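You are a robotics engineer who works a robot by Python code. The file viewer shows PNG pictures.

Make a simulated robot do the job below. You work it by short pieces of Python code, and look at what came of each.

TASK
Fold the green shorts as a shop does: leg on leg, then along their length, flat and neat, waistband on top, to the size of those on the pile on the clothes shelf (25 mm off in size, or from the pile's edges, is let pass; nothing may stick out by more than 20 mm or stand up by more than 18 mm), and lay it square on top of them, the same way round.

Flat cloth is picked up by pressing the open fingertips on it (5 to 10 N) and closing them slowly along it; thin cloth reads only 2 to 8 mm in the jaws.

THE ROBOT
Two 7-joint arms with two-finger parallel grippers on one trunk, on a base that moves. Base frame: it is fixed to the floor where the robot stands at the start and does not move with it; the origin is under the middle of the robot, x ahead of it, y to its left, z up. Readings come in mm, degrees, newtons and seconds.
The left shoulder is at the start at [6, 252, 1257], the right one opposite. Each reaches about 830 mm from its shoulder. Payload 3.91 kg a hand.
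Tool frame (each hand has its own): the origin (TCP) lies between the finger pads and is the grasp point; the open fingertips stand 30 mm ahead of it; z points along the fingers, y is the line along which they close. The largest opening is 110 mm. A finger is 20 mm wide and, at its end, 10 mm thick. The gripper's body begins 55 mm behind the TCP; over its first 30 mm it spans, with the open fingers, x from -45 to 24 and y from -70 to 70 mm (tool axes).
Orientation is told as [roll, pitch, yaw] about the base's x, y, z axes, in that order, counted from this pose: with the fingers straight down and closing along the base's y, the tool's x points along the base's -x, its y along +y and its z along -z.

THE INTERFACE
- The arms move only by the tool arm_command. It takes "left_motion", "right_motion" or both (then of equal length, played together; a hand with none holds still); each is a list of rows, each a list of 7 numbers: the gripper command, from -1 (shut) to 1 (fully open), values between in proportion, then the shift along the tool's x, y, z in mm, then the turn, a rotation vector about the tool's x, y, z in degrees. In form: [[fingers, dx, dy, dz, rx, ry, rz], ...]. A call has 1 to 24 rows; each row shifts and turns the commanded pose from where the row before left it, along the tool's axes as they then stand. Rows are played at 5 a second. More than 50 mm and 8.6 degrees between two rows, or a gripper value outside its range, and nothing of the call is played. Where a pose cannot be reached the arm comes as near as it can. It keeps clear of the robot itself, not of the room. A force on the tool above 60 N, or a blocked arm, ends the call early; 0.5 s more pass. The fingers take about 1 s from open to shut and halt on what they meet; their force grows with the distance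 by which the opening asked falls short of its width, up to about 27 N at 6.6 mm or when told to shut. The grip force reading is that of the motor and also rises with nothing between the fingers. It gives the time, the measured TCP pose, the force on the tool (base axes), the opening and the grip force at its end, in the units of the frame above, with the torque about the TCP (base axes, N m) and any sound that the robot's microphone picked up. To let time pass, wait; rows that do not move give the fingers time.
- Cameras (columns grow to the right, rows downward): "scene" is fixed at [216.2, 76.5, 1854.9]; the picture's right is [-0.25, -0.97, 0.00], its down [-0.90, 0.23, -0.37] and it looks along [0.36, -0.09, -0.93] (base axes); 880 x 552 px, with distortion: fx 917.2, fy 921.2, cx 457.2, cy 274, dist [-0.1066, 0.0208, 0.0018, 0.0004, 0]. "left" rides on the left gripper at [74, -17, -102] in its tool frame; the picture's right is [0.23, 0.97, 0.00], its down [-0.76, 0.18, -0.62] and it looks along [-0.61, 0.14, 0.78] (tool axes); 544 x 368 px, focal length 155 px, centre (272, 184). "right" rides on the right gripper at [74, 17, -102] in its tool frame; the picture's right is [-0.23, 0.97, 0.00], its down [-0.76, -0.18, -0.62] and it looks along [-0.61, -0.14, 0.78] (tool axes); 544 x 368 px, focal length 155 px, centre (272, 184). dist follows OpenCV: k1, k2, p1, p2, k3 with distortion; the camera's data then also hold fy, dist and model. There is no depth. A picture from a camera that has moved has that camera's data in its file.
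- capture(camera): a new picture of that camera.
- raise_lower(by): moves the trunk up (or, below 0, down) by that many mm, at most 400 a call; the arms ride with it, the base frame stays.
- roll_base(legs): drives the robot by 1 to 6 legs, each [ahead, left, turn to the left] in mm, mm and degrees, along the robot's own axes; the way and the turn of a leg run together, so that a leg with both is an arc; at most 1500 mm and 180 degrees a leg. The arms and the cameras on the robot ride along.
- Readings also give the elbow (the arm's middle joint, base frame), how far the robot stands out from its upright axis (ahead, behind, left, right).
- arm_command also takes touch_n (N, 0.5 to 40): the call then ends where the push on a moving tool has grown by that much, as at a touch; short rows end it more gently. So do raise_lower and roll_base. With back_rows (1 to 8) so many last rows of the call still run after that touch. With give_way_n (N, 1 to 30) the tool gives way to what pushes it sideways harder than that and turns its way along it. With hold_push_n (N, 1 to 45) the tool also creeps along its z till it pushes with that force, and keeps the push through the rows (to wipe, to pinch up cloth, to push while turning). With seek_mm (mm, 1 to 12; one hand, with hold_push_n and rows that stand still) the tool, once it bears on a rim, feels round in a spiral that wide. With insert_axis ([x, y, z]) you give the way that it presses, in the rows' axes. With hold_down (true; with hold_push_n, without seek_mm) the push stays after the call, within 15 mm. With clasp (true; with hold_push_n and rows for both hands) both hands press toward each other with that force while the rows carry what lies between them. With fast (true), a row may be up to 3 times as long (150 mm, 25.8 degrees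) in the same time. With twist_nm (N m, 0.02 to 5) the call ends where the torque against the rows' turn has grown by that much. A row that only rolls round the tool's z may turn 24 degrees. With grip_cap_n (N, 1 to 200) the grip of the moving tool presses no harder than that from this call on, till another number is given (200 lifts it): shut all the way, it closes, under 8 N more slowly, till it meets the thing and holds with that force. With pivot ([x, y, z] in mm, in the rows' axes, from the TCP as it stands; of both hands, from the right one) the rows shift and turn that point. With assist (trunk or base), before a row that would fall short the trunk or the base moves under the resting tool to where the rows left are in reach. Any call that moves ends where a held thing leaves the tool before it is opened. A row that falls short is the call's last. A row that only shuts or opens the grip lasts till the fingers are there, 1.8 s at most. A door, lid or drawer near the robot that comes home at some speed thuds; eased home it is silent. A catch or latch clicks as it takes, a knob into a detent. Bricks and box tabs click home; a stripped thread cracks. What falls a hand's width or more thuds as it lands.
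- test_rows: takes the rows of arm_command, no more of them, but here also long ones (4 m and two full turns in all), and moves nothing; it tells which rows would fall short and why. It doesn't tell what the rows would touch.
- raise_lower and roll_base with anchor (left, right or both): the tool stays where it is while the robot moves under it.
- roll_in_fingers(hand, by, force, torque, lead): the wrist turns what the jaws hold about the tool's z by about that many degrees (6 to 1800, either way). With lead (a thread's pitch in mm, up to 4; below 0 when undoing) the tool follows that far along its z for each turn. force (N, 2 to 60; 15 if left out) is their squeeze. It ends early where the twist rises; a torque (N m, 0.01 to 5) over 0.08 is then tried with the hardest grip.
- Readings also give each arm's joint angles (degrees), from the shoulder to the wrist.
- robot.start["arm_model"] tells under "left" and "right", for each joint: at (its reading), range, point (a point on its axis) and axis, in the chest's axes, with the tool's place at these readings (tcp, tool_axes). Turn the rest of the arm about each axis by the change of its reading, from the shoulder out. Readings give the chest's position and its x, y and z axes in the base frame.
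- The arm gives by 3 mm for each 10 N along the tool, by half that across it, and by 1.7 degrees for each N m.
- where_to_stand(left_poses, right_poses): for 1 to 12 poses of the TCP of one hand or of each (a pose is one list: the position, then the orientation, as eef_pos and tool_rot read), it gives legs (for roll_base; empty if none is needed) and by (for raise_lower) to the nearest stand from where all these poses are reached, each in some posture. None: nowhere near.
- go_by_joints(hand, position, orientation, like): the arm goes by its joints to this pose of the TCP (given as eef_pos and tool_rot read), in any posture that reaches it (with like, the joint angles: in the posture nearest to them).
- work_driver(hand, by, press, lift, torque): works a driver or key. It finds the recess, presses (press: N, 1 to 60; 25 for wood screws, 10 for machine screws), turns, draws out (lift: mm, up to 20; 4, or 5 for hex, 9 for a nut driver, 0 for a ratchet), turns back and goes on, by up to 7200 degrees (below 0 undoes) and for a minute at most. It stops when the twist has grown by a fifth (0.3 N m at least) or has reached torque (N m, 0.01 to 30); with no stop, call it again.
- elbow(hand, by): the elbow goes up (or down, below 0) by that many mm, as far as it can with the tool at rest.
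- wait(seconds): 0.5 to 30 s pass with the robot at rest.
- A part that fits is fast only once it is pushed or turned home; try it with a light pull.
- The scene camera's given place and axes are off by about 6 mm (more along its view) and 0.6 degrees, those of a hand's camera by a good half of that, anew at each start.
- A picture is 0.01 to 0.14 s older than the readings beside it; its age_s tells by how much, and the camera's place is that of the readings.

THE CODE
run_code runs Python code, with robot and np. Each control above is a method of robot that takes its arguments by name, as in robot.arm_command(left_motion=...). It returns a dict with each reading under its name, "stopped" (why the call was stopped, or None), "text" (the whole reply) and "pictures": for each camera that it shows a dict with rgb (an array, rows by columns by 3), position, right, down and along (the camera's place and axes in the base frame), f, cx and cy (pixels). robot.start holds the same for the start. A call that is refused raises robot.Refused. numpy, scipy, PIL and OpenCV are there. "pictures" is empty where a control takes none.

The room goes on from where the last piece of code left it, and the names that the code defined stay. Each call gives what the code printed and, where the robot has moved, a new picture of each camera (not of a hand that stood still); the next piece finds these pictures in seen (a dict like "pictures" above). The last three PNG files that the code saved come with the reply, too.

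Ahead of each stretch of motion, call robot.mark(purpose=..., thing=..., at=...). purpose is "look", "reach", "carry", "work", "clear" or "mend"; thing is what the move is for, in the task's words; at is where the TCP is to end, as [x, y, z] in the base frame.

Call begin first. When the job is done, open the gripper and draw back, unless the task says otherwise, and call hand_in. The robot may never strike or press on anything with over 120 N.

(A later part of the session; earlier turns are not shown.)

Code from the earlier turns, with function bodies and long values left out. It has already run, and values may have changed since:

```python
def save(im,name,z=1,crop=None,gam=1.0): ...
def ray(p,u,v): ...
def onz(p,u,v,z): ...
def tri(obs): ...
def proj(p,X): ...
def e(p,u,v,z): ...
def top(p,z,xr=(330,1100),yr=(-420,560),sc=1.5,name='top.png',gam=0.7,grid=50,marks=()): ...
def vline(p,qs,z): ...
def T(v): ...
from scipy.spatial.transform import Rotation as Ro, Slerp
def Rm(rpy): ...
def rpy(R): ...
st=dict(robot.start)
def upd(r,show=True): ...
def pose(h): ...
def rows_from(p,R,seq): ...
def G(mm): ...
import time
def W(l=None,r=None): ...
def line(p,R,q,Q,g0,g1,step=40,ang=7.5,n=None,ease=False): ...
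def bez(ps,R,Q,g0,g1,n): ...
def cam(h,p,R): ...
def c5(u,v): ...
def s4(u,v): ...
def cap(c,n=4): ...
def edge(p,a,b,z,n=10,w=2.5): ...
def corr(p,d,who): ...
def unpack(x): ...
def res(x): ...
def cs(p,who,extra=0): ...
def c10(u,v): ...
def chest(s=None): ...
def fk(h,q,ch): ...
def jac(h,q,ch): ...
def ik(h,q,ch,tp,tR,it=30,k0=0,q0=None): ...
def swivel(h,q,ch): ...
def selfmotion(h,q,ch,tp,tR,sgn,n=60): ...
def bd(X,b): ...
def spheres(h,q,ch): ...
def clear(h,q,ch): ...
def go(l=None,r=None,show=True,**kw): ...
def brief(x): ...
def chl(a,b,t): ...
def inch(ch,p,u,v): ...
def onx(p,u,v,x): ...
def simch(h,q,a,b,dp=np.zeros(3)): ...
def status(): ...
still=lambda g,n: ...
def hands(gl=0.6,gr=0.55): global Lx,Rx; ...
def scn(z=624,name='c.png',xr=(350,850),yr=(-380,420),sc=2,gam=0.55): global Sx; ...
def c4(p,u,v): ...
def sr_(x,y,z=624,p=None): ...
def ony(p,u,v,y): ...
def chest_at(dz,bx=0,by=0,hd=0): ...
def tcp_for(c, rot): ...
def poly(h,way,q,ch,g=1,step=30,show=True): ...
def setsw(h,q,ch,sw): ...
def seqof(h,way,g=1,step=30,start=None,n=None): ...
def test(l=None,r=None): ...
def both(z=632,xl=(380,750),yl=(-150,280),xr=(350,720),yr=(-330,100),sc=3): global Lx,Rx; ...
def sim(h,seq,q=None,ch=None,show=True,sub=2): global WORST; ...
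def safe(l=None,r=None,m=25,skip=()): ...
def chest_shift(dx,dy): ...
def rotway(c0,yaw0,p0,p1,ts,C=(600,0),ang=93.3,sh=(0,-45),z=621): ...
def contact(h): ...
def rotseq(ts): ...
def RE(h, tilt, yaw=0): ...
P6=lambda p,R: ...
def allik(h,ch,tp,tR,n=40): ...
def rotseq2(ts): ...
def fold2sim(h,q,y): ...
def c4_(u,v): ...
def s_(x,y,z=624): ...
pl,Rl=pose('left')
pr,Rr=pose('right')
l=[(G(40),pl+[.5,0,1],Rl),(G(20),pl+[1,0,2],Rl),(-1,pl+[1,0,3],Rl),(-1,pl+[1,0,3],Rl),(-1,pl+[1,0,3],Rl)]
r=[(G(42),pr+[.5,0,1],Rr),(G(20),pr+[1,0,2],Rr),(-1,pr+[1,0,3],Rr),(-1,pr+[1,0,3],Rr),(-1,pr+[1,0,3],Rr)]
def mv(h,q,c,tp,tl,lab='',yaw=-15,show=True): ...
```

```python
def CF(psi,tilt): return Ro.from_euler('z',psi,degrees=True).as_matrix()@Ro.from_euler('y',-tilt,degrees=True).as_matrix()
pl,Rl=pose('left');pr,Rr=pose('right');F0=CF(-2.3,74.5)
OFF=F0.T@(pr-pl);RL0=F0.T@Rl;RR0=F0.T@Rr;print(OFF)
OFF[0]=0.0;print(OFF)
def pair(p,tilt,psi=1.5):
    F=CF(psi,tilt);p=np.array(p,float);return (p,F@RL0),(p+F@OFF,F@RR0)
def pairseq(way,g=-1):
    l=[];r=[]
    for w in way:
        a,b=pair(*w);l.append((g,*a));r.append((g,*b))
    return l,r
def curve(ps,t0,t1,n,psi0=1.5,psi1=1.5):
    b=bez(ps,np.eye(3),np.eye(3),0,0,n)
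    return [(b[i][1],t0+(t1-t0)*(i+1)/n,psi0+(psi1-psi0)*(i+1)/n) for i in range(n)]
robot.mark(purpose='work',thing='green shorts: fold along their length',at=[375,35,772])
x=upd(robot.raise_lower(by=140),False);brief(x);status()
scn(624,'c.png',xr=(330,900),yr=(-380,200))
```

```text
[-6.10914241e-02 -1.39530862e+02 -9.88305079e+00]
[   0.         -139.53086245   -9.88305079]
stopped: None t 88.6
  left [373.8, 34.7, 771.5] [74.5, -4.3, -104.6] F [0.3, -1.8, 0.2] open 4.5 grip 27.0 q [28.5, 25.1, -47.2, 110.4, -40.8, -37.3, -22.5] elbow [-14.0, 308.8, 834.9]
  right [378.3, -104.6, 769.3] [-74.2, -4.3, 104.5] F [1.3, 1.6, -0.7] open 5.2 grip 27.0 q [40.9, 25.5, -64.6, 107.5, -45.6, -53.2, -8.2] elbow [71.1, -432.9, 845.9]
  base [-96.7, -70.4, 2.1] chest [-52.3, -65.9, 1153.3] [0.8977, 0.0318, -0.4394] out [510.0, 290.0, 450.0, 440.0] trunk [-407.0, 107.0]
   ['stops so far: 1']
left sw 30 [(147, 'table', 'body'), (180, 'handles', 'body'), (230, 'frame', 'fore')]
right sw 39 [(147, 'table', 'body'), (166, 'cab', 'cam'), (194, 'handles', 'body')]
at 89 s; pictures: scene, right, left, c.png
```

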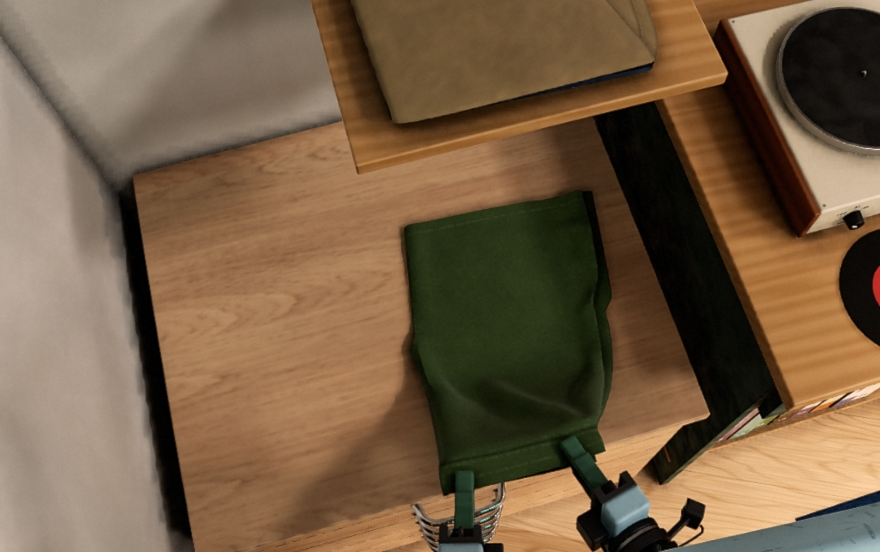

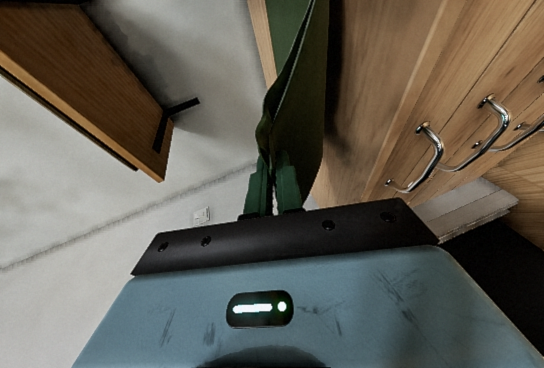

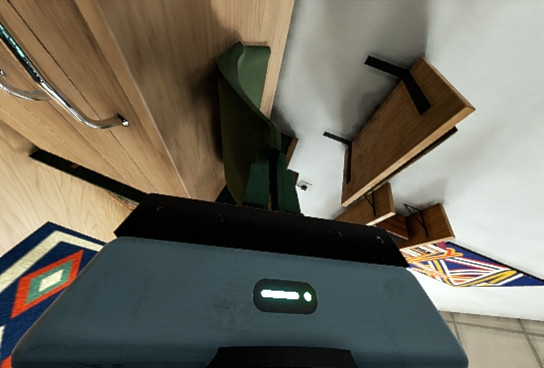

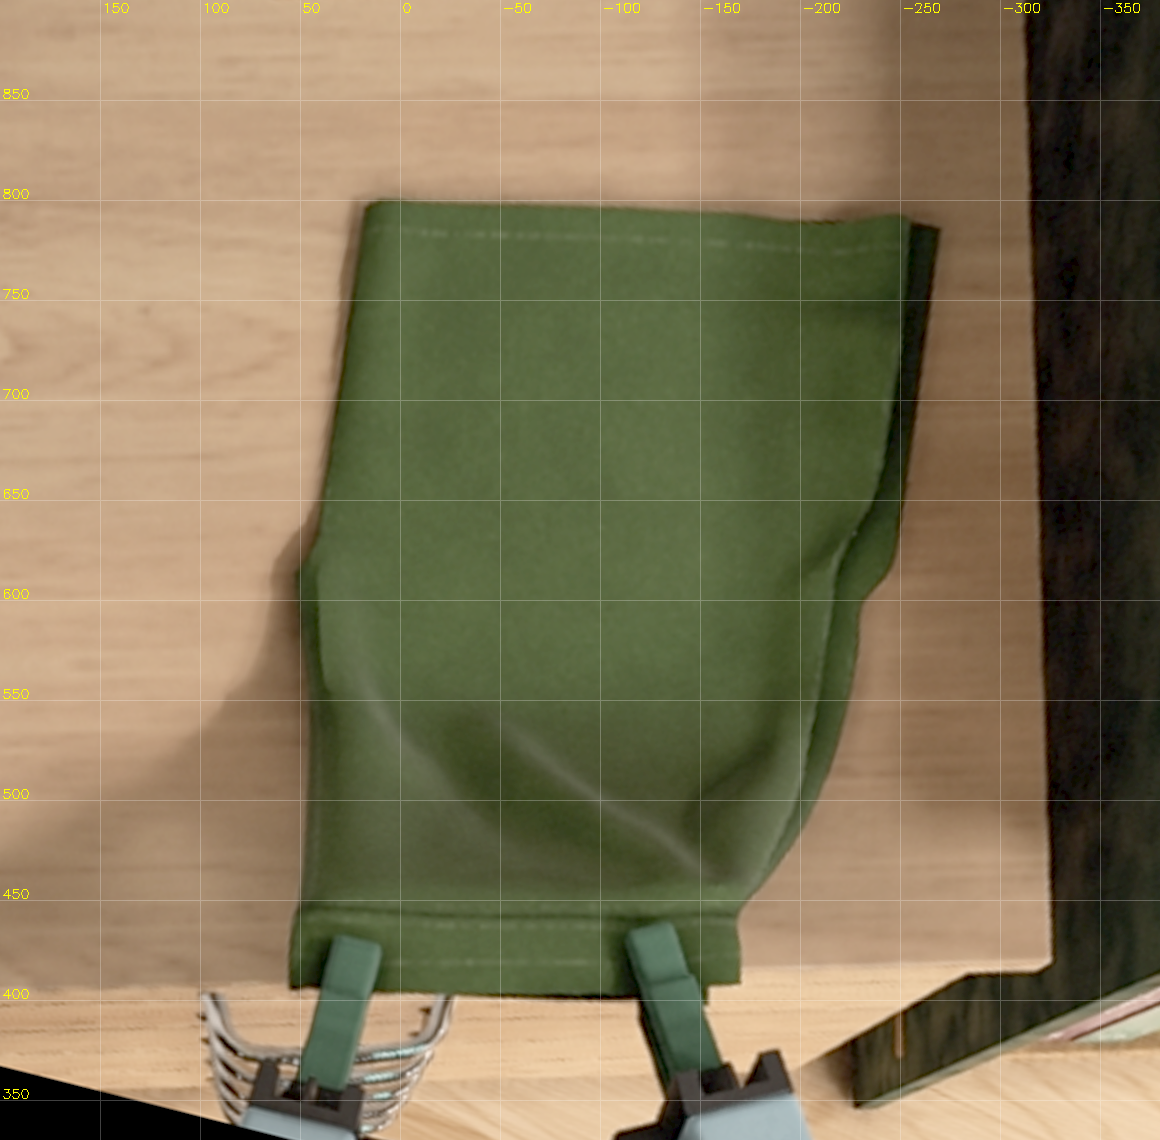

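```python
c1=chest()
def chs(dz,bx,by): return chest_at(dz,bx,by,2.1)
print(chs(-107,-96.7,-70.4),c1)
def run(h,q,c,way,lab):
    l,r=pairseq(way);print('  ',lab,end=' ');return sim(h,l if h=='left' else r,q,c,sub=1)[-1]
p0=pose('left')[0]
for h,sws in(('left',(30,45)),('right',(39,65,80))):
  for sw in sws:
    print(h,sw)
    q=setsw(h,st[h+'_joint angles'],c1,sw)
    q=run(h,q,c1,curve([p0,[370,25,880],[335,12,955]],74.5,32,10,-2.3,1.5),'top')
    q=run(h,q,c1,curve([[335,12,955],[420,12,935],[450,12,880]],32,15,8),'fwd')
    c2=chs(-107,30,-90);q=simch(h,q,c1,c2,np.zeros(3))
    q=run(h,q,c2,curve([[450,12,880],[540,14,830]],15,0,6),'over')
    c3=chs(-240,30,-90);q=simch(h,q,c2,c3,np.zeros(3))
    q=run(h,q,c3,curve([[540,14,830],[620,16,760],[630,17,690]],0,-15,8),'end')
```

```text
(array([ -64.66270738,  -69.22524581, 1153.        ]), array([[ 0.90866816, -0.03664371,  0.41590793],
       [ 0.03331935,  0.99932839,  0.01525065],
       [-0.41618744,  0.        ,  0.90927884]])) (array([ -52.3,  -65.9, 1153.3]), array([[ 0.8977, -0.0354,  0.4392],
       [ 0.0318,  0.9994,  0.0155],
       [-0.4394,  0.    ,  0.8983]]))
left 30
   top left err 2.3 lim (0, 6, 9) q [  60.   12.  -41.  133.   22. -115.  -36.] elbow [158. 244. 884.] sw 30 {}
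   fwd left err 0.0 lim (1, 6, 0) q [  67.    8.  -35.   96.   32. -104.  -47.] elbow [191. 222. 909.] sw 28 {}
left after trunk [  52.   14.  -35.  123.   33. -114.  -39.] er 0.0 sw 27 [243. 235. 867.] [(119, 'frame', 'elbow'), (147, 'lwall', 'elbow')]
   over left err 0.0 lim (2, 6, 0) q [  63.    9.  -33.   89.   40. -109.  -49.] elbow [295. 206. 900.] sw 27 {}
left after trunk [  91.   18.  -43.  103.   66. -115.  -26.] er 0.0 sw 44 [383. 261. 846.] [(87, 'shelf', 'wrist'), (90, 'frame', 'elbow')]
   end left err 0.0 lim (2, 6, 0) q [  94.    8.  -49.   55.   64. -102.  -52.] elbow [401. 198. 854.] sw 46 {'shelf': (45, 'wrist', 2)}
left 45
   top left err 0.0 lim (5, 6, 9) q [  68.   20.  -49.  133.   31. -110.  -24.] elbow [183. 288. 921.] sw 43 {}
   fwd left err 0.0 lim (6, 6, 0) q [ 73.  15. -45.  96.  42. -98. -39.] elbow [208. 259. 936.] sw 41 {}
left after trunk [  60.   23.  -45.  123.   42. -106.  -28.] er 0.0 sw 41 [268. 283. 903.] [(67, 'frame', 'elbow'), (93, 'lwall', 'elbow')]
   over left err 0.0 lim (10, 6, 0) q [  69.   16.  -44.   89.   51. -102.  -42.] elbow [311. 244. 926.] sw 40 {}
left after trunk [  91.   18.  -43.  103.   66. -115.  -26.] er 0.0 sw 44 [383. 261. 846.] [(87, 'shelf', 'wrist'), (90, 'frame', 'elbow')]
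   end left err 0.0 lim (2, 6, 0) q [  94.    8.  -49.   55.   64. -102.  -52.] elbow [401. 198. 854.] sw 46 {'shelf': (45, 'wrist', 2)}
right 39
   top right err 0.0 lim (11, 4, 8) q [  67.   25.  -47.  133.   35. -103.  -26.] elbow [ 196. -431.  922.] sw 45 {}
   fwd right err 0.0 lim (14, 6, 0) q [ 71.  20. -45.  97.  47. -93. -42.] elbow [ 221. -400.  935.] sw 43 {}
right after trunk [  61.   21.  -49.  120.   42. -100.  -26.] er 0.0 sw 42 [ 299. -433.  902.] [(63, 'cab', 'fore'), (169, 'player', 'fore')]
   over right err 0.0 lim (16, 6, 0) q [ 69.  14. -46.  87.  54. -96. -41.] elbow [ 335. -392.  924.] sw 41 {'cab': (60, 'fore', 1)}
right after trunk [  86.   12.  -39.  102.   61. -115.  -27.] er 0.0 sw 36 [ 398. -382.  820.] [(-45, 'cab', 'elbow'), (87, 'shelf', 'wrist')]
   end right err 0.0 lim (2, 6, 0) q [  91.    4.  -43.   54.   60. -101.  -53.] elbow [ 413. -330.  839.] sw 38 {'cab': (-43, 'elbow', 0), 'shelf': (54, 'wrist', 2)}
right 65
   top right err 0.0 lim (11, 4, 8) q [ 88.  37. -70. 133.  45. -88.  -8.] elbow [ 237. -484. 1021.] sw 69 {}
   fwd right err 0.0 lim (15, 4, 0) q [ 88.  29. -69.  97.  62. -77. -30.] elbow [ 253. -447. 1012.] sw 68 {}
right after trunk [ 83.  32. -73. 120.  55. -83. -11.] er 0.0 sw 68 [ 351. -483.  994.] [(132, 'cab', 'elbow'), (141, 'player', 'fore')]
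   over right err 0.0 lim (29, 4, 0) q [ 84.  23. -71.  87.  72. -80. -32.] elbow [ 372. -436.  994.] sw 67 {}
right after trunk [103.  25. -62. 102.  79. -95. -20.] er 0.0 sw 63 [ 423. -446.  901.] [(36, 'cab', 'elbow'), (46, 'player', 'fore')]
   end right err 0.0 lim (21, 6, 0) q [100.  10. -66.  54.  82. -90. -49.] elbow [ 431. -358.  875.] sw 62 {'cab': (11, 'elbow', 7), 'player': (43, 'fore', 0), 'shelf': (54, 'wrist', 2)}
right 80
   top right err 0.0 lim (11, 4, 8) q [104.  39. -87. 133.  48. -78.   2.] elbow [ 253. -494. 1090.] sw 84 {}
   fwd right err 0.0 lim (15, 4, 0) q [101.  32. -87.  97.  71. -65. -25.] elbow [ 269. -457. 1070.] sw 84 {}
right after trunk [ 98.  34. -90. 120.  60. -71.  -3.] er 0.0 sw 84 [ 376. -491. 1061.] [(157, 'player', 'fore'), (181, 'cab', 'cam')]
   over right err 0.0 lim (29, 4, 0) q [ 96.  25. -88.  87.  82. -68. -29.] elbow [ 391. -444. 1047.] sw 83 {}
right after trunk [116.  29. -79. 102.  89. -82. -19.] er 0.0 sw 79 [ 431. -465.  963.] [(54, 'player', 'fore'), (87, 'shelf', 'wrist')]
   end right err 0.0 lim (32, 6, 7) q [106.  12. -82.  54.  96. -83. -49.] elbow [ 442. -366.  905.] sw 78 {'player': (35, 'fore', 3), 'cab': (39, 'fore', 7), 'shelf': (54, 'wrist', 2)}
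at 89 s; pictures: none, as the robot has not moved
```

```python
robot.mark(purpose='work',thing='green shorts: fold along their length',at=[340,14,935])
for h,sw in(('left',50),('right',78)):
    q=setsw(h,st[h+'_joint angles'],c1,sw);dz=fk(h,q,c1)[2][3][2]-fk(h,np.array(st[h+'_joint angles']),c1)[2][3][2];print(h,dz,clear(h,q,c1)[:2])
    x=upd(robot.elbow(hand=h,by=float(round(dz))),False)
brief(x);status()
p0=pose('left')[0]
l,r=pairseq(curve([p0,[365,25,870],[340,13,935]],74.5,34,9,-2.3,1.5))
if safe(l,r):
    go(l,r);status();scn(624,'c.png',xr=(330,900),yr=(-380,200))
```

```text
left 35.33112749222528 [(147, 'table', 'body'), (176, 'frame', 'fore')]
right 90.53811064555839 [(126, 'cab', 'fore'), (147, 'table', 'body')]
stopped: None t 92.0
  left [374.7, 35.1, 771.9] [74.6, -4.2, -104.5] F [0.7, -0.2, -0.1] open 4.5 grip 27.0 q [41.2, 32.7, -63.9, 110.4, -43.7, -47.2, -6.5] elbow [40.9, 347.0, 864.1]
  right [378.7, -104.3, 769.9] [-74.4, -3.9, 104.3] F [1.3, 0.1, -1.3] open 5.2 grip 27.4 q [75.7, 27.8, -106.8, 107.3, -35.4, -75.8, 19.6] elbow [207.9, -438.1, 938.9]
  base [-96.6, -70.4, 2.1] chest [-52.2, -66.0, 1153.5] [0.8978, 0.0318, -0.4392] out [510.0, 290.0, 480.0, 450.0] trunk [-407.0, 107.0]
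   ['stops so far: 1']
left sw 47 [(147, 'table', 'body'), (181, 'handles', 'body'), (186, 'frame', 'fore')]
right sw 79 [(125, 'cab', 'fore'), (146, 'table', 'body'), (193, 'handles', 'body')]
left err 0.0 lim (10, 6, 8) q [  66.   22.  -51.  132.   27. -105.  -25.] elbow [171. 298. 913.] sw 44 {}
right err 0.0 lim (11, 4, 8) q [100.  39. -87. 133.  42. -77.   1.] elbow [ 249. -494. 1071.] sw 83 {}
every row is in reach
stopped: None t 94.5
  left [338.8, 12.2, 934.7] [35.0, -10.9, -95.5] F [0.4, -2.4, 0.0] open 4.5 grip 27.2 q [65.8, 22.3, -51.5, 132.8, 26.8, -105.1, -25.5] elbow [170.0, 298.9, 913.0]
  right [349.0, -128.2, 926.9] [-34.8, -13.9, 102.2] F [0.7, 1.6, -1.0] open 5.2 grip 27.1 q [100.8, 39.5, -87.9, 132.8, 42.4, -76.3, 0.5] elbow [248.1, -496.0, 1073.1]
  base [-96.6, -70.4, 2.1] chest [-52.3, -66.2, 1153.6] [0.8979, 0.0319, -0.439] out [470.0, 290.0, 430.0, 500.0] trunk [-407.0, 107.0]
   ["left joints allow a turn about the tool's z of: [230.0, -130.0]", "right joints allow a turn about the tool's z of: [240.0, -230.0]", 'stops so far: 1']
left sw 44 [(102, 'frame', 'elbow'), (146, 'lwall', 'elbow'), (303, 'table', 'elbow')]
right sw 83 [(228, 'cab', 'cam'), (275, 'player', 'fore'), (306, 'shelf', 'body')]
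at 96 s; pictures: scene, right, left, c.png
```

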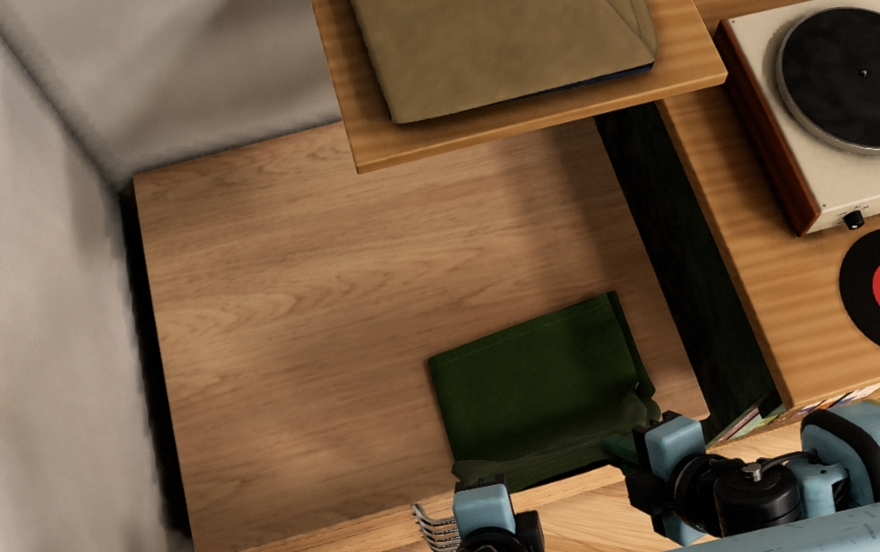

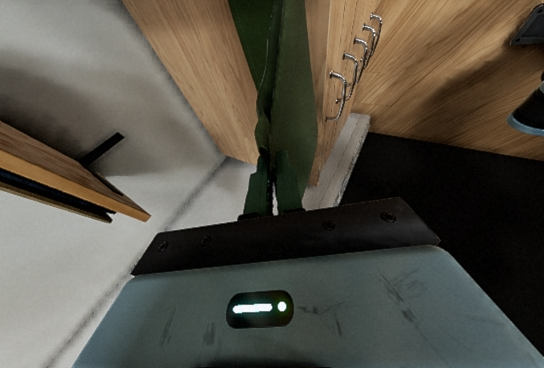

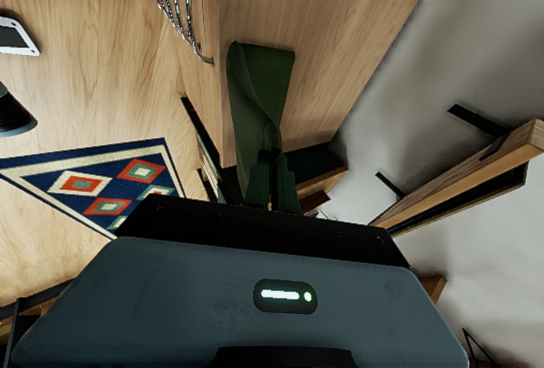

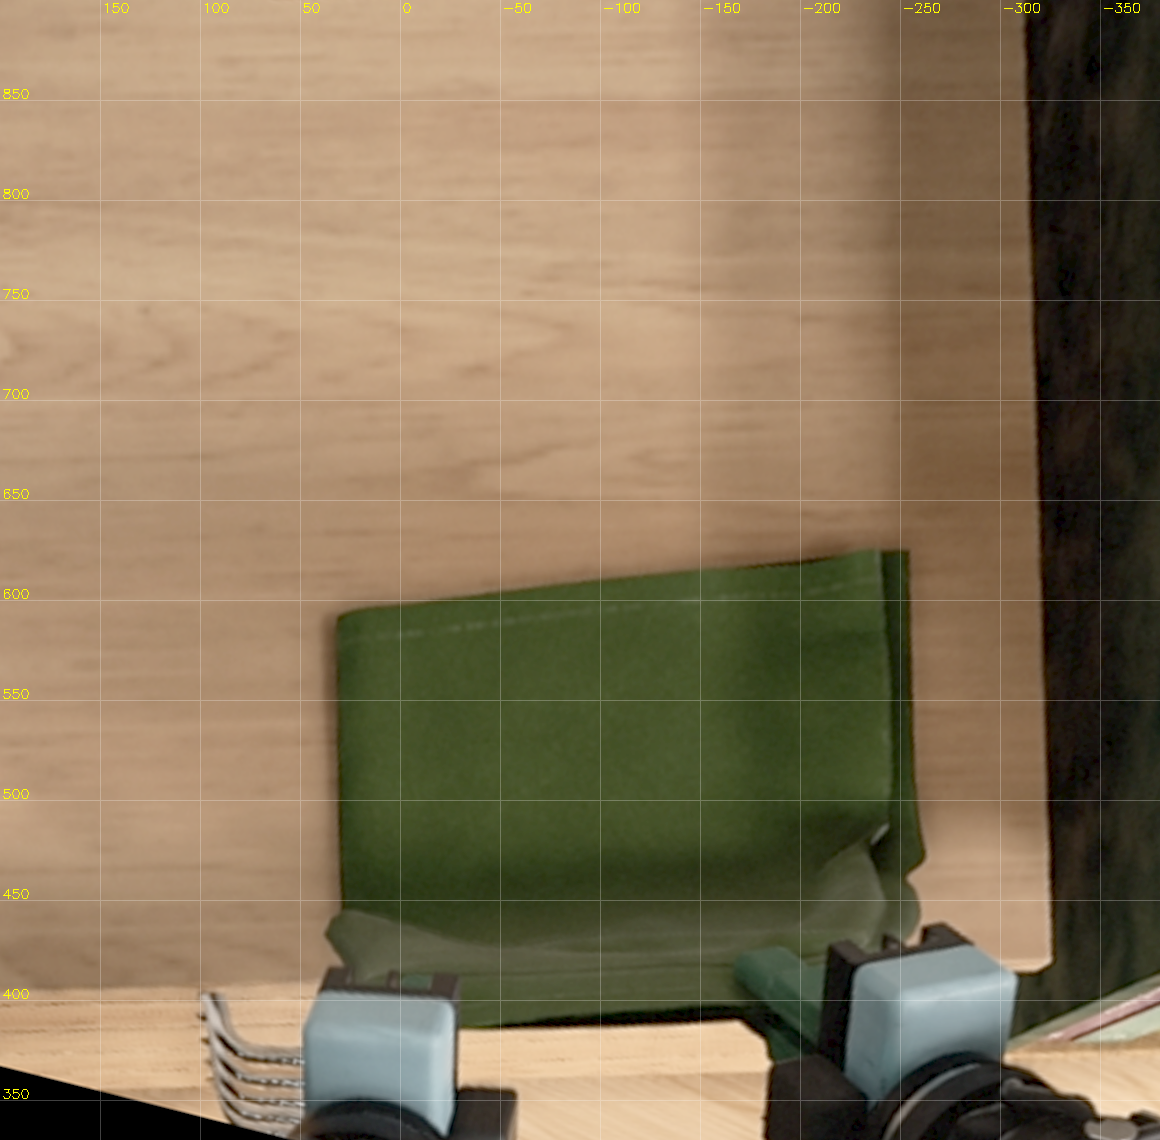

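```python
def pair(p,tilt,psi=1.5,roll=0):
    F=Ro.from_euler('x',-roll,degrees=True).as_matrix()@CF(psi,tilt);p=np.array(p,float);return (p,F@RL0),(p+F@OFF,F@RR0)
def curve(ps,t0,t1,n,psi0=1.5,psi1=1.5,r0=0,r1=0):
    b=bez(ps,np.eye(3),np.eye(3),0,0,n)
    return [(b[i][1],t0+(t1-t0)*(i+1)/n,psi0+(psi1-psi0)*(i+1)/n,r0+(r1-r0)*(i+1)/n) for i in range(n)]
p0=pose('left')[0]
l,r=pairseq(curve([p0,[338,20,943]],34,34,4,1.5,-4,0,7))
print(l[-1][1],r[-1][1])
robot.mark(purpose='work',thing='green shorts: fold along their length',at=[338,20,943])
if safe(l,r):
    go(l,r);status();scn(624,'c.png',xr=(330,750),yr=(-380,200))
```

```text
[338.  20. 943.] [ 333.77988857 -119.53462848  951.8777465 ]
left err 0.0 lim (9, 4, 3) q [ 63.  27. -45. 135.  34. -96. -29.] elbow [151. 324. 911.] sw 43 {}
right err 0.0 lim (10, 4, 1) q [105.  31. -87. 134.  47. -92.   8.] elbow [ 274. -455. 1091.] sw 83 {}
every row is in reach
stopped: None t 97.1
  left [338.8, 20.6, 944.2] [35.7, -17.8, -100.6] F [0.3, 0.0, 0.3] open 4.2 grip 26.9 q [62.7, 26.5, -45.0, 134.6, 34.5, -96.7, -29.2] elbow [153.0, 323.0, 910.9]
  right [334.1, -119.2, 952.1] [-34.1, -7.2, 95.9] F [1.0, 0.1, -1.2] open 5.2 grip 26.8 q [105.0, 31.4, -87.0, 133.8, 46.5, -92.2, 7.9] elbow [274.0, -453.9, 1088.8]
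  base [-96.6, -70.5, 2.1] chest [-52.2, -66.1, 1153.6] [0.8979, 0.0318, -0.439] out [470.0, 290.0, 460.0, 460.0] trunk [-407.0, 107.0]
   ["left joints allow a turn about the tool's z of: [230.0, -140.0]", "right joints allow a turn about the tool's z of: [190.0, -230.0]", 'stops so far: 1']
left sw 43 [(99, 'frame', 'elbow'), (147, 'lwall', 'elbow'), (312, 'shelf', 'body')]
right sw 83 [(244, 'cab', 'elbow'), (267, 'player', 'fore'), (324, 'shelf', 'body')]
at 98 s; pictures: scene, right, left, c.png
```

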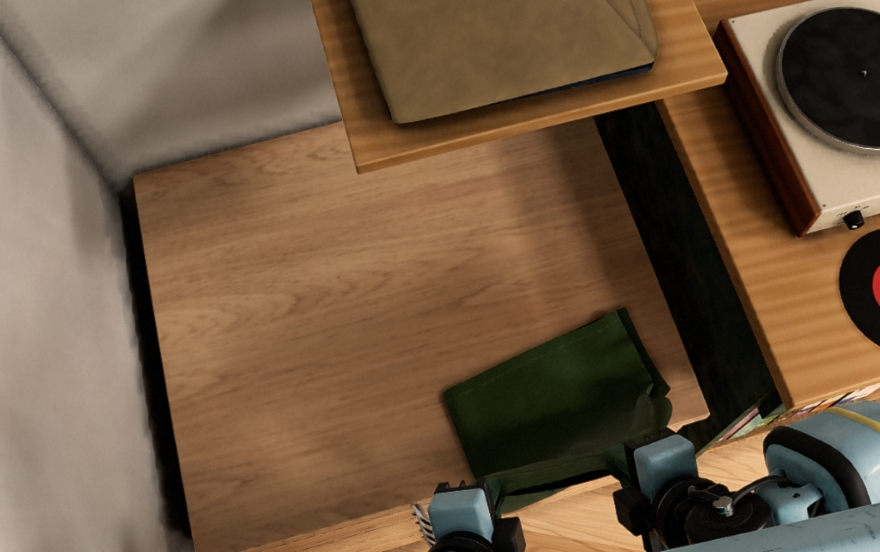

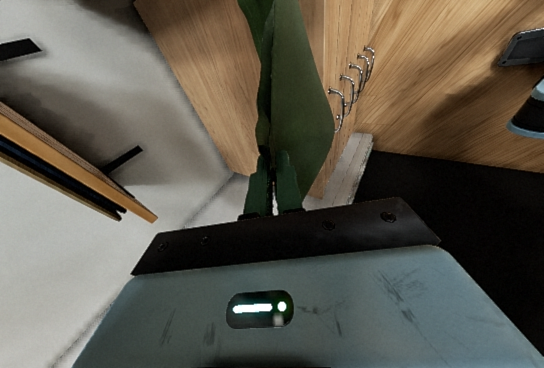

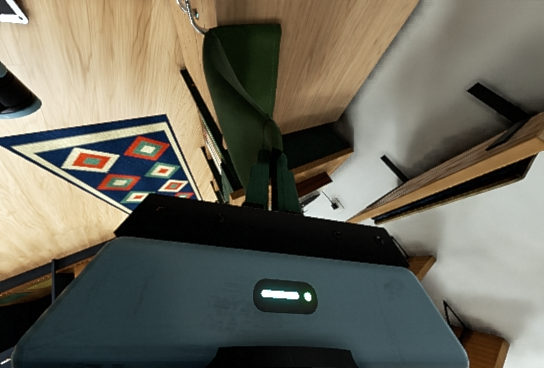

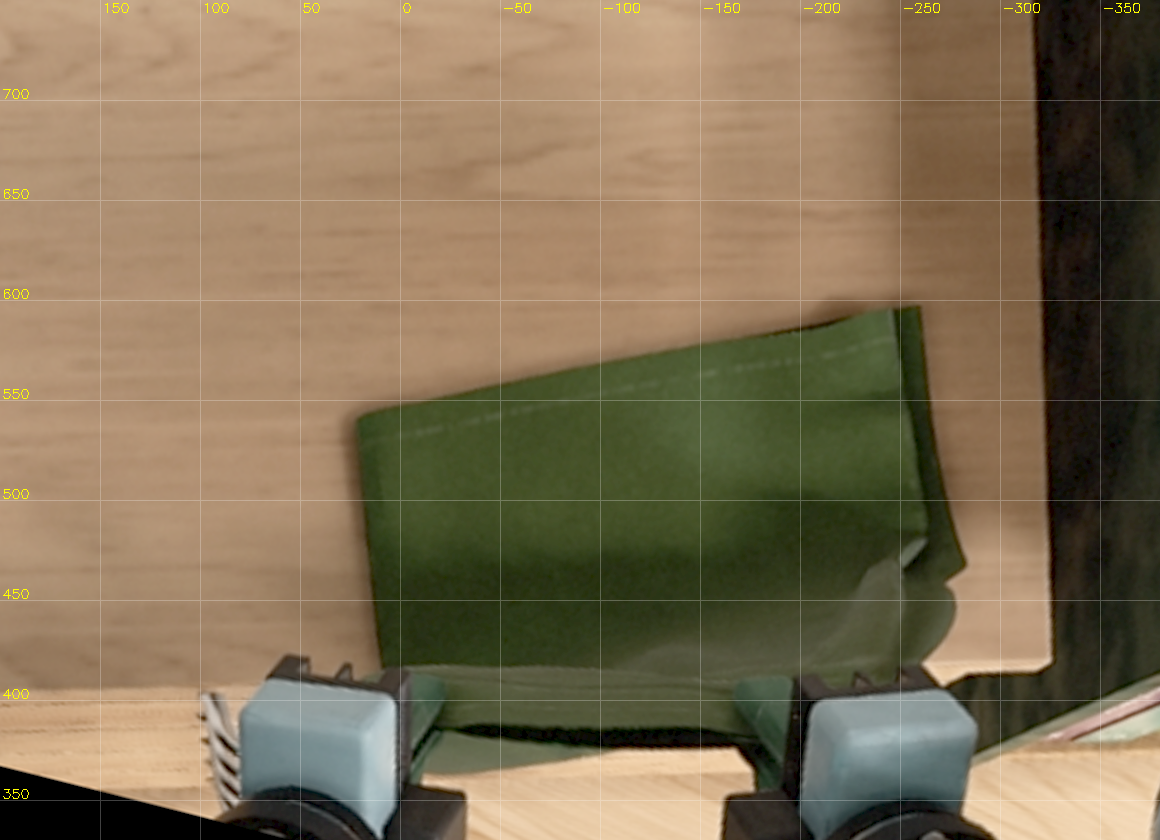

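```python
p0=pose('left')[0]
w=curve([p0,[375,17,1010],[400,14,1100],[570,12,1122]],34,48,14,-4,1.5,7,0)
w=[(p,t,(-4+5.5*min(1,(i+1)/5)),7*max(0,1-(i+1)/5)) for i,(p,t,a,b) in enumerate(w)]
for x in w: print(x[0].round(0),np.round(x[1:],1))
l,r=pairseq(w);print(safe(l,r))
```

```text
[349.  20. 964.] [35.  -2.9  5.6]
[359.  19. 983.] [36.  -1.8  4.2]
[ 370.   18. 1003.] [37.  -0.7  2.8]
[ 382.   17. 1021.] [38.   0.4  1.4]
[ 395.   16. 1039.] [39.   1.5  0. ]
[ 410.   15. 1055.] [40.   1.5  0. ]
[ 427.   15. 1070.] [41.   1.5  0. ]
[ 445.   14. 1082.] [42.   1.5  0. ]
[ 464.   14. 1093.] [43.   1.5  0. ]
[ 484.   13. 1101.] [44.   1.5  0. ]
[ 505.   13. 1109.] [45.   1.5  0. ]
[ 527.   13. 1114.] [46.   1.5  0. ]
[ 548.   12. 1119.] [47.   1.5  0. ]
[ 570.   12. 1122.] [48.   1.5  0. ]
left err 0.0 lim (5, 6, 4) q [ 97.  11. -43.  88.  34. -89. -47.] elbow [ 275.  241. 1060.] sw 45 {}
right err 0.0 lim (11, 4, 0) q [117.  28. -76.  89.  59. -66. -34.] elbow [ 286. -437. 1158.] sw 79 {}
every row is in reach
True
at 98 s; pictures: scene
```

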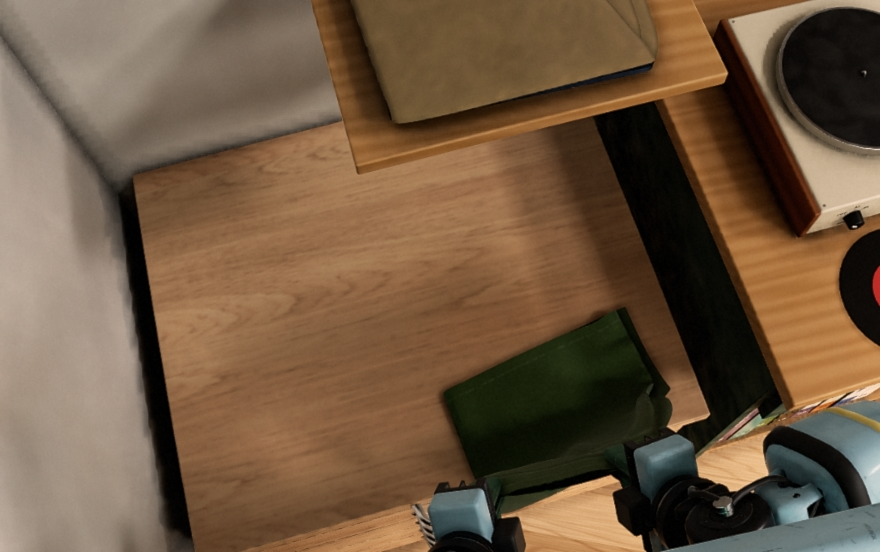

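```python
w=curve([p0,[375,17,1010],[395,14,1130],[565,12,1128]],34,48,14,-4,1.5,7,0)
w=[(p,t+min(i,4),(-4+5.5*min(1,(i+1)/5)),7*max(0,1-(i+1)/5)) for i,(p,t,a,b) in enumerate(w)]
w=[(p,min(t,48),a,b) for p,t,a,b in w]
l,r=pairseq(w)
robot.mark(purpose='mend',thing='green shorts: hang them straight',at=[565,12,1128])
if safe(l,r):
    go(l,r);status()
    Lx=cap('left',2);Rx=cap('right',2);save(Lx['rgb'],'a.png',2.5,gam=.6);save(Rx['rgb'],'b.png',2.5,gam=.6);scn(640,'c.png',xr=(330,800),yr=(-380,200))
```

```text
left err 0.0 lim (6, 6, 4) q [ 98.  11. -43.  89.  34. -90. -47.] elbow [ 276.  241. 1062.] sw 45 {}
right err 0.0 lim (11, 4, 0) q [118.  28. -76.  90.  60. -67. -34.] elbow [ 285. -439. 1162.] sw 80 {}
every row is in reach
stopped: None t 100.8
  left [566.2, 12.0, 1127.2] [48.6, -9.2, -97.8] F [0.0, -1.4, -0.3] open 4.2 grip 27.1 q [101.0, 14.2, -48.1, 88.4, 38.4, -87.0, -43.3] elbow [277.0, 257.9, 1077.8]
  right [576.3, -127.4, 1120.2] [-48.5, -11.2, 104.8] F [0.4, 1.5, -1.3] open 5.2 grip 27.4 q [117.9, 28.4, -75.5, 89.4, 60.1, -66.6, -33.8] elbow [286.1, -439.0, 1160.9]
  base [-96.6, -70.4, 2.1] chest [-52.0, -66.0, 1153.0] [0.8975, 0.0318, -0.44] out [700.0, 290.0, 390.0, 460.0] trunk [-407.0, 107.0]
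   ["left joints allow a turn about the tool's z of: [150.0, -180.0]", "right joints allow a turn about the tool's z of: [260.0, -150.0]", 'stops so far: 1']
left sw 51 [(91, 'frame', 'elbow'), (112, 'lwall', 'elbow'), (172, 'pile', 'body')]
right sw 80 [(159, 'pile', 'body'), (170, 'shelf', 'body'), (300, 'player', 'fore')]
at 104 s; pictures: scene, right, left, a.png, b.png, c.png
```

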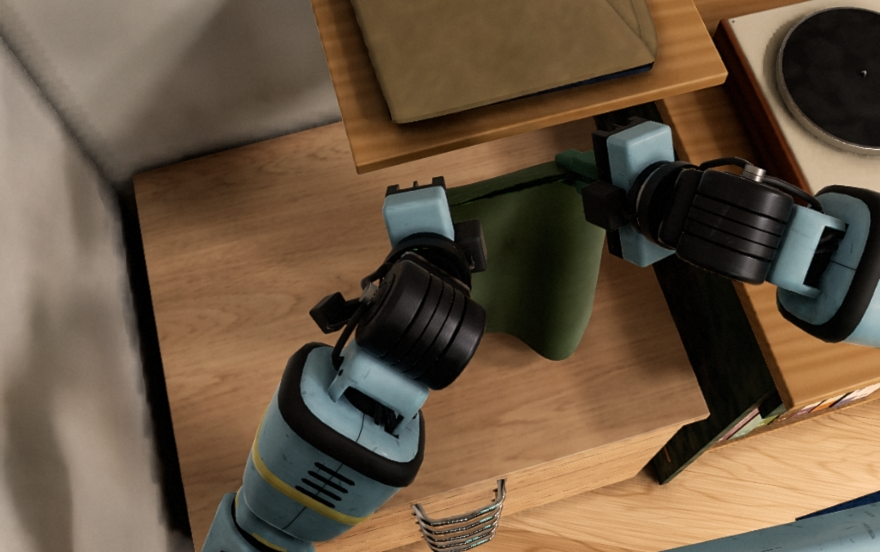

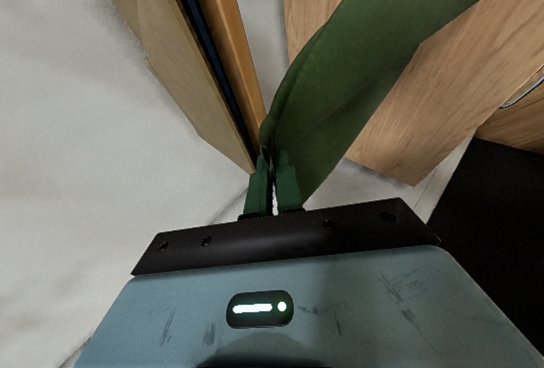

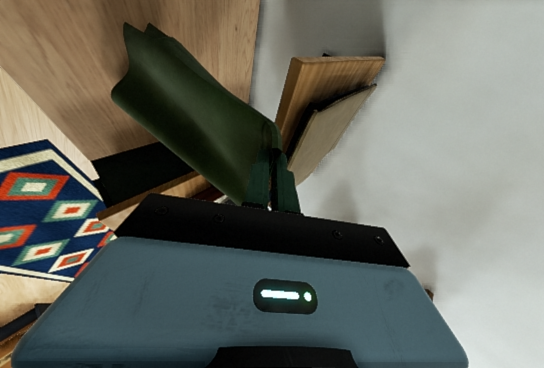

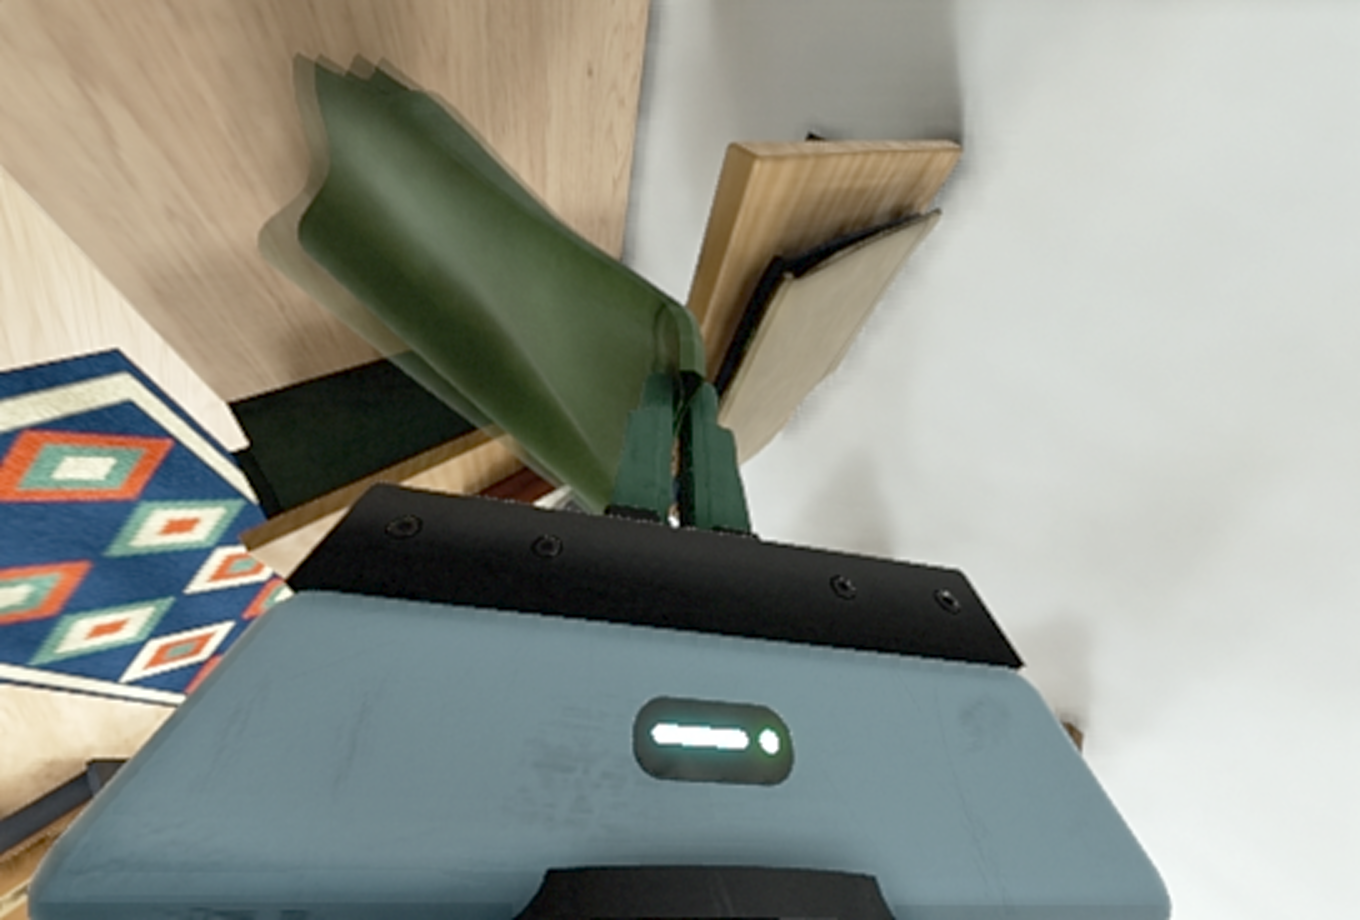

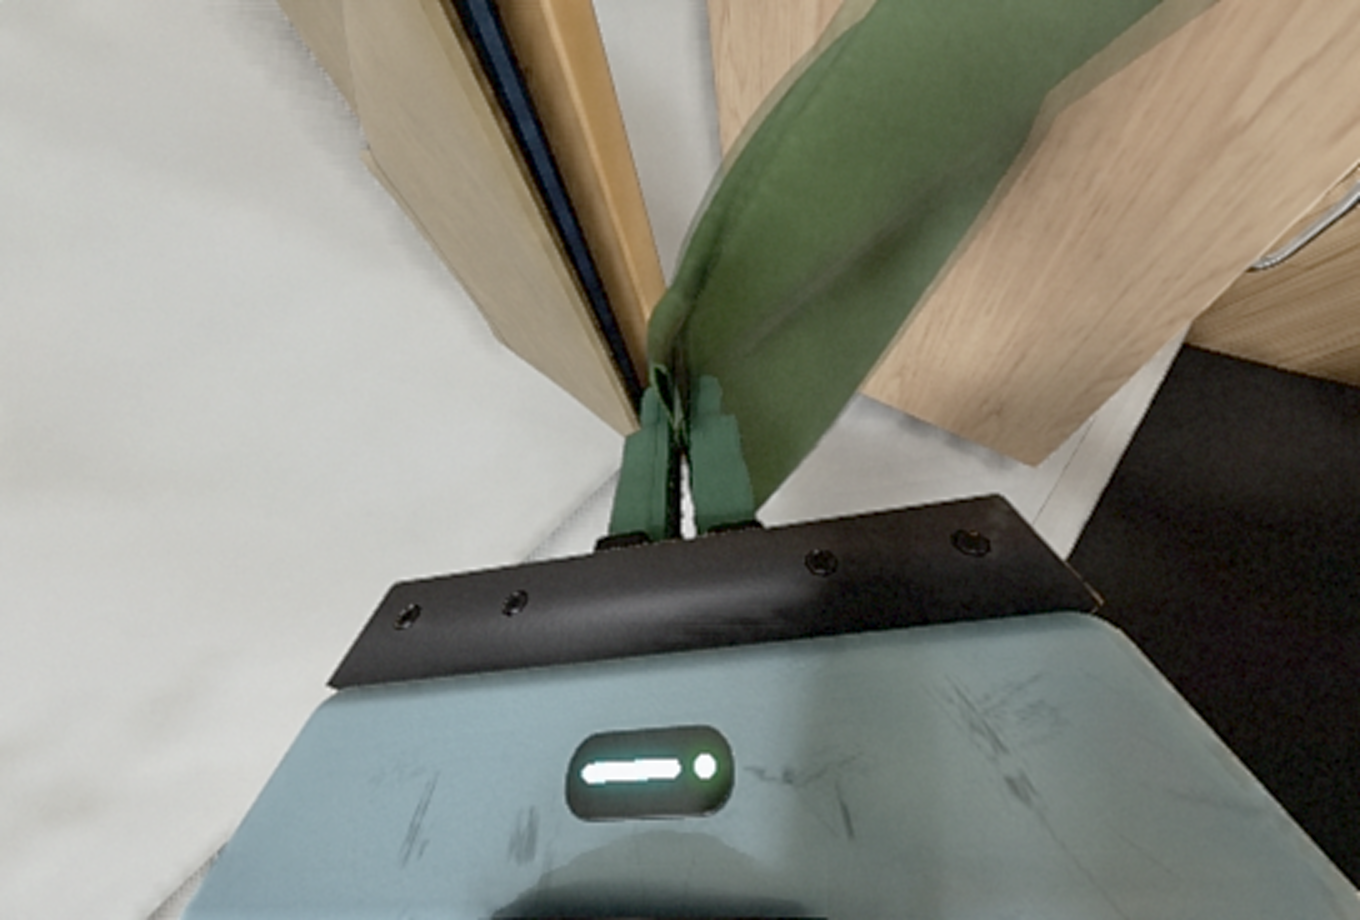

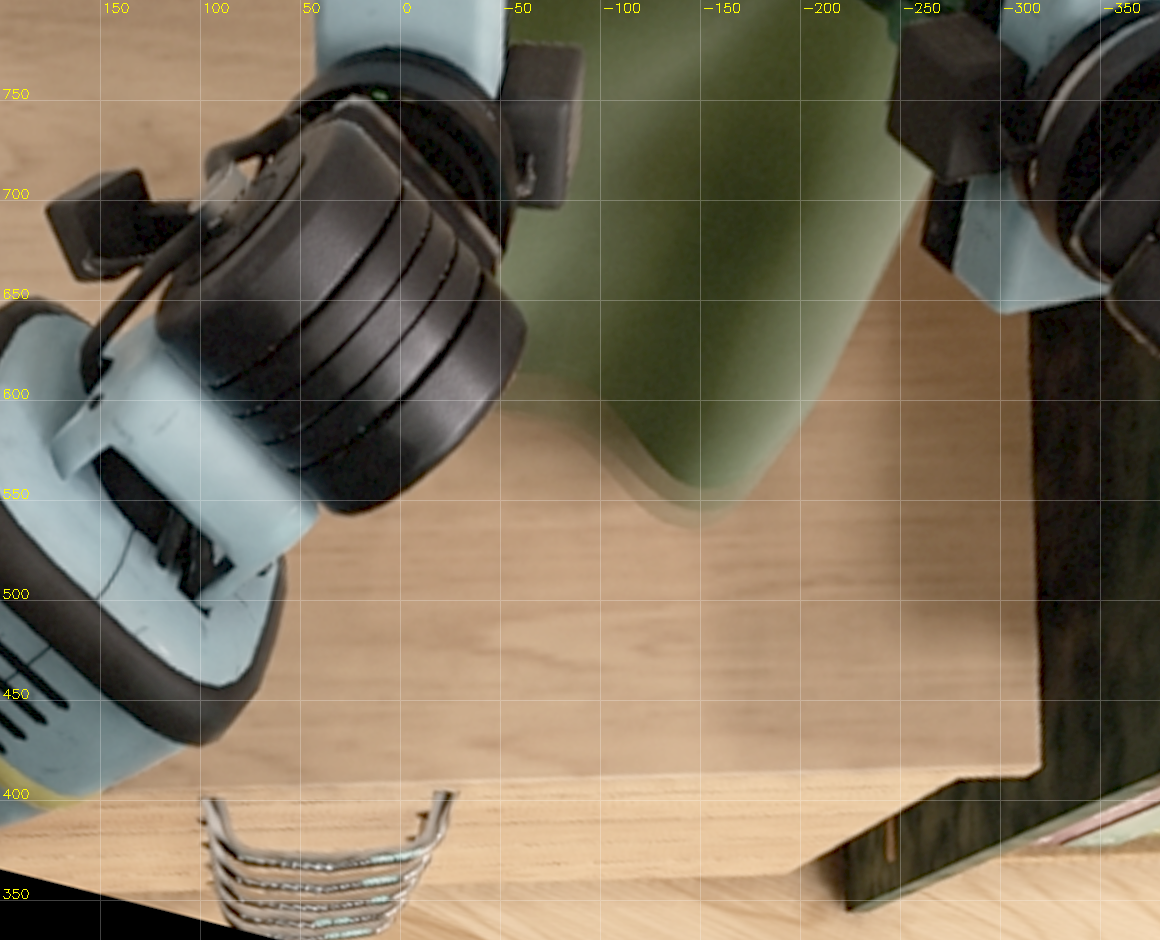

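```python
time.sleep(2)
Lx=cap('left',1);Rx=cap('right',1);Sx=cs(cap('scene',1),'S')
save(Lx['rgb'],'a.png',5,crop=(80,0,330,200),gam=.5);save(Rx['rgb'],'b.png',4,crop=(200,0,544,230),gam=.5);save(Sx['rgb'],'c.png',4,crop=(400,100,700,400),gam=.55)
```

```text
at 107 s; pictures: a.png, b.png, c.png
```

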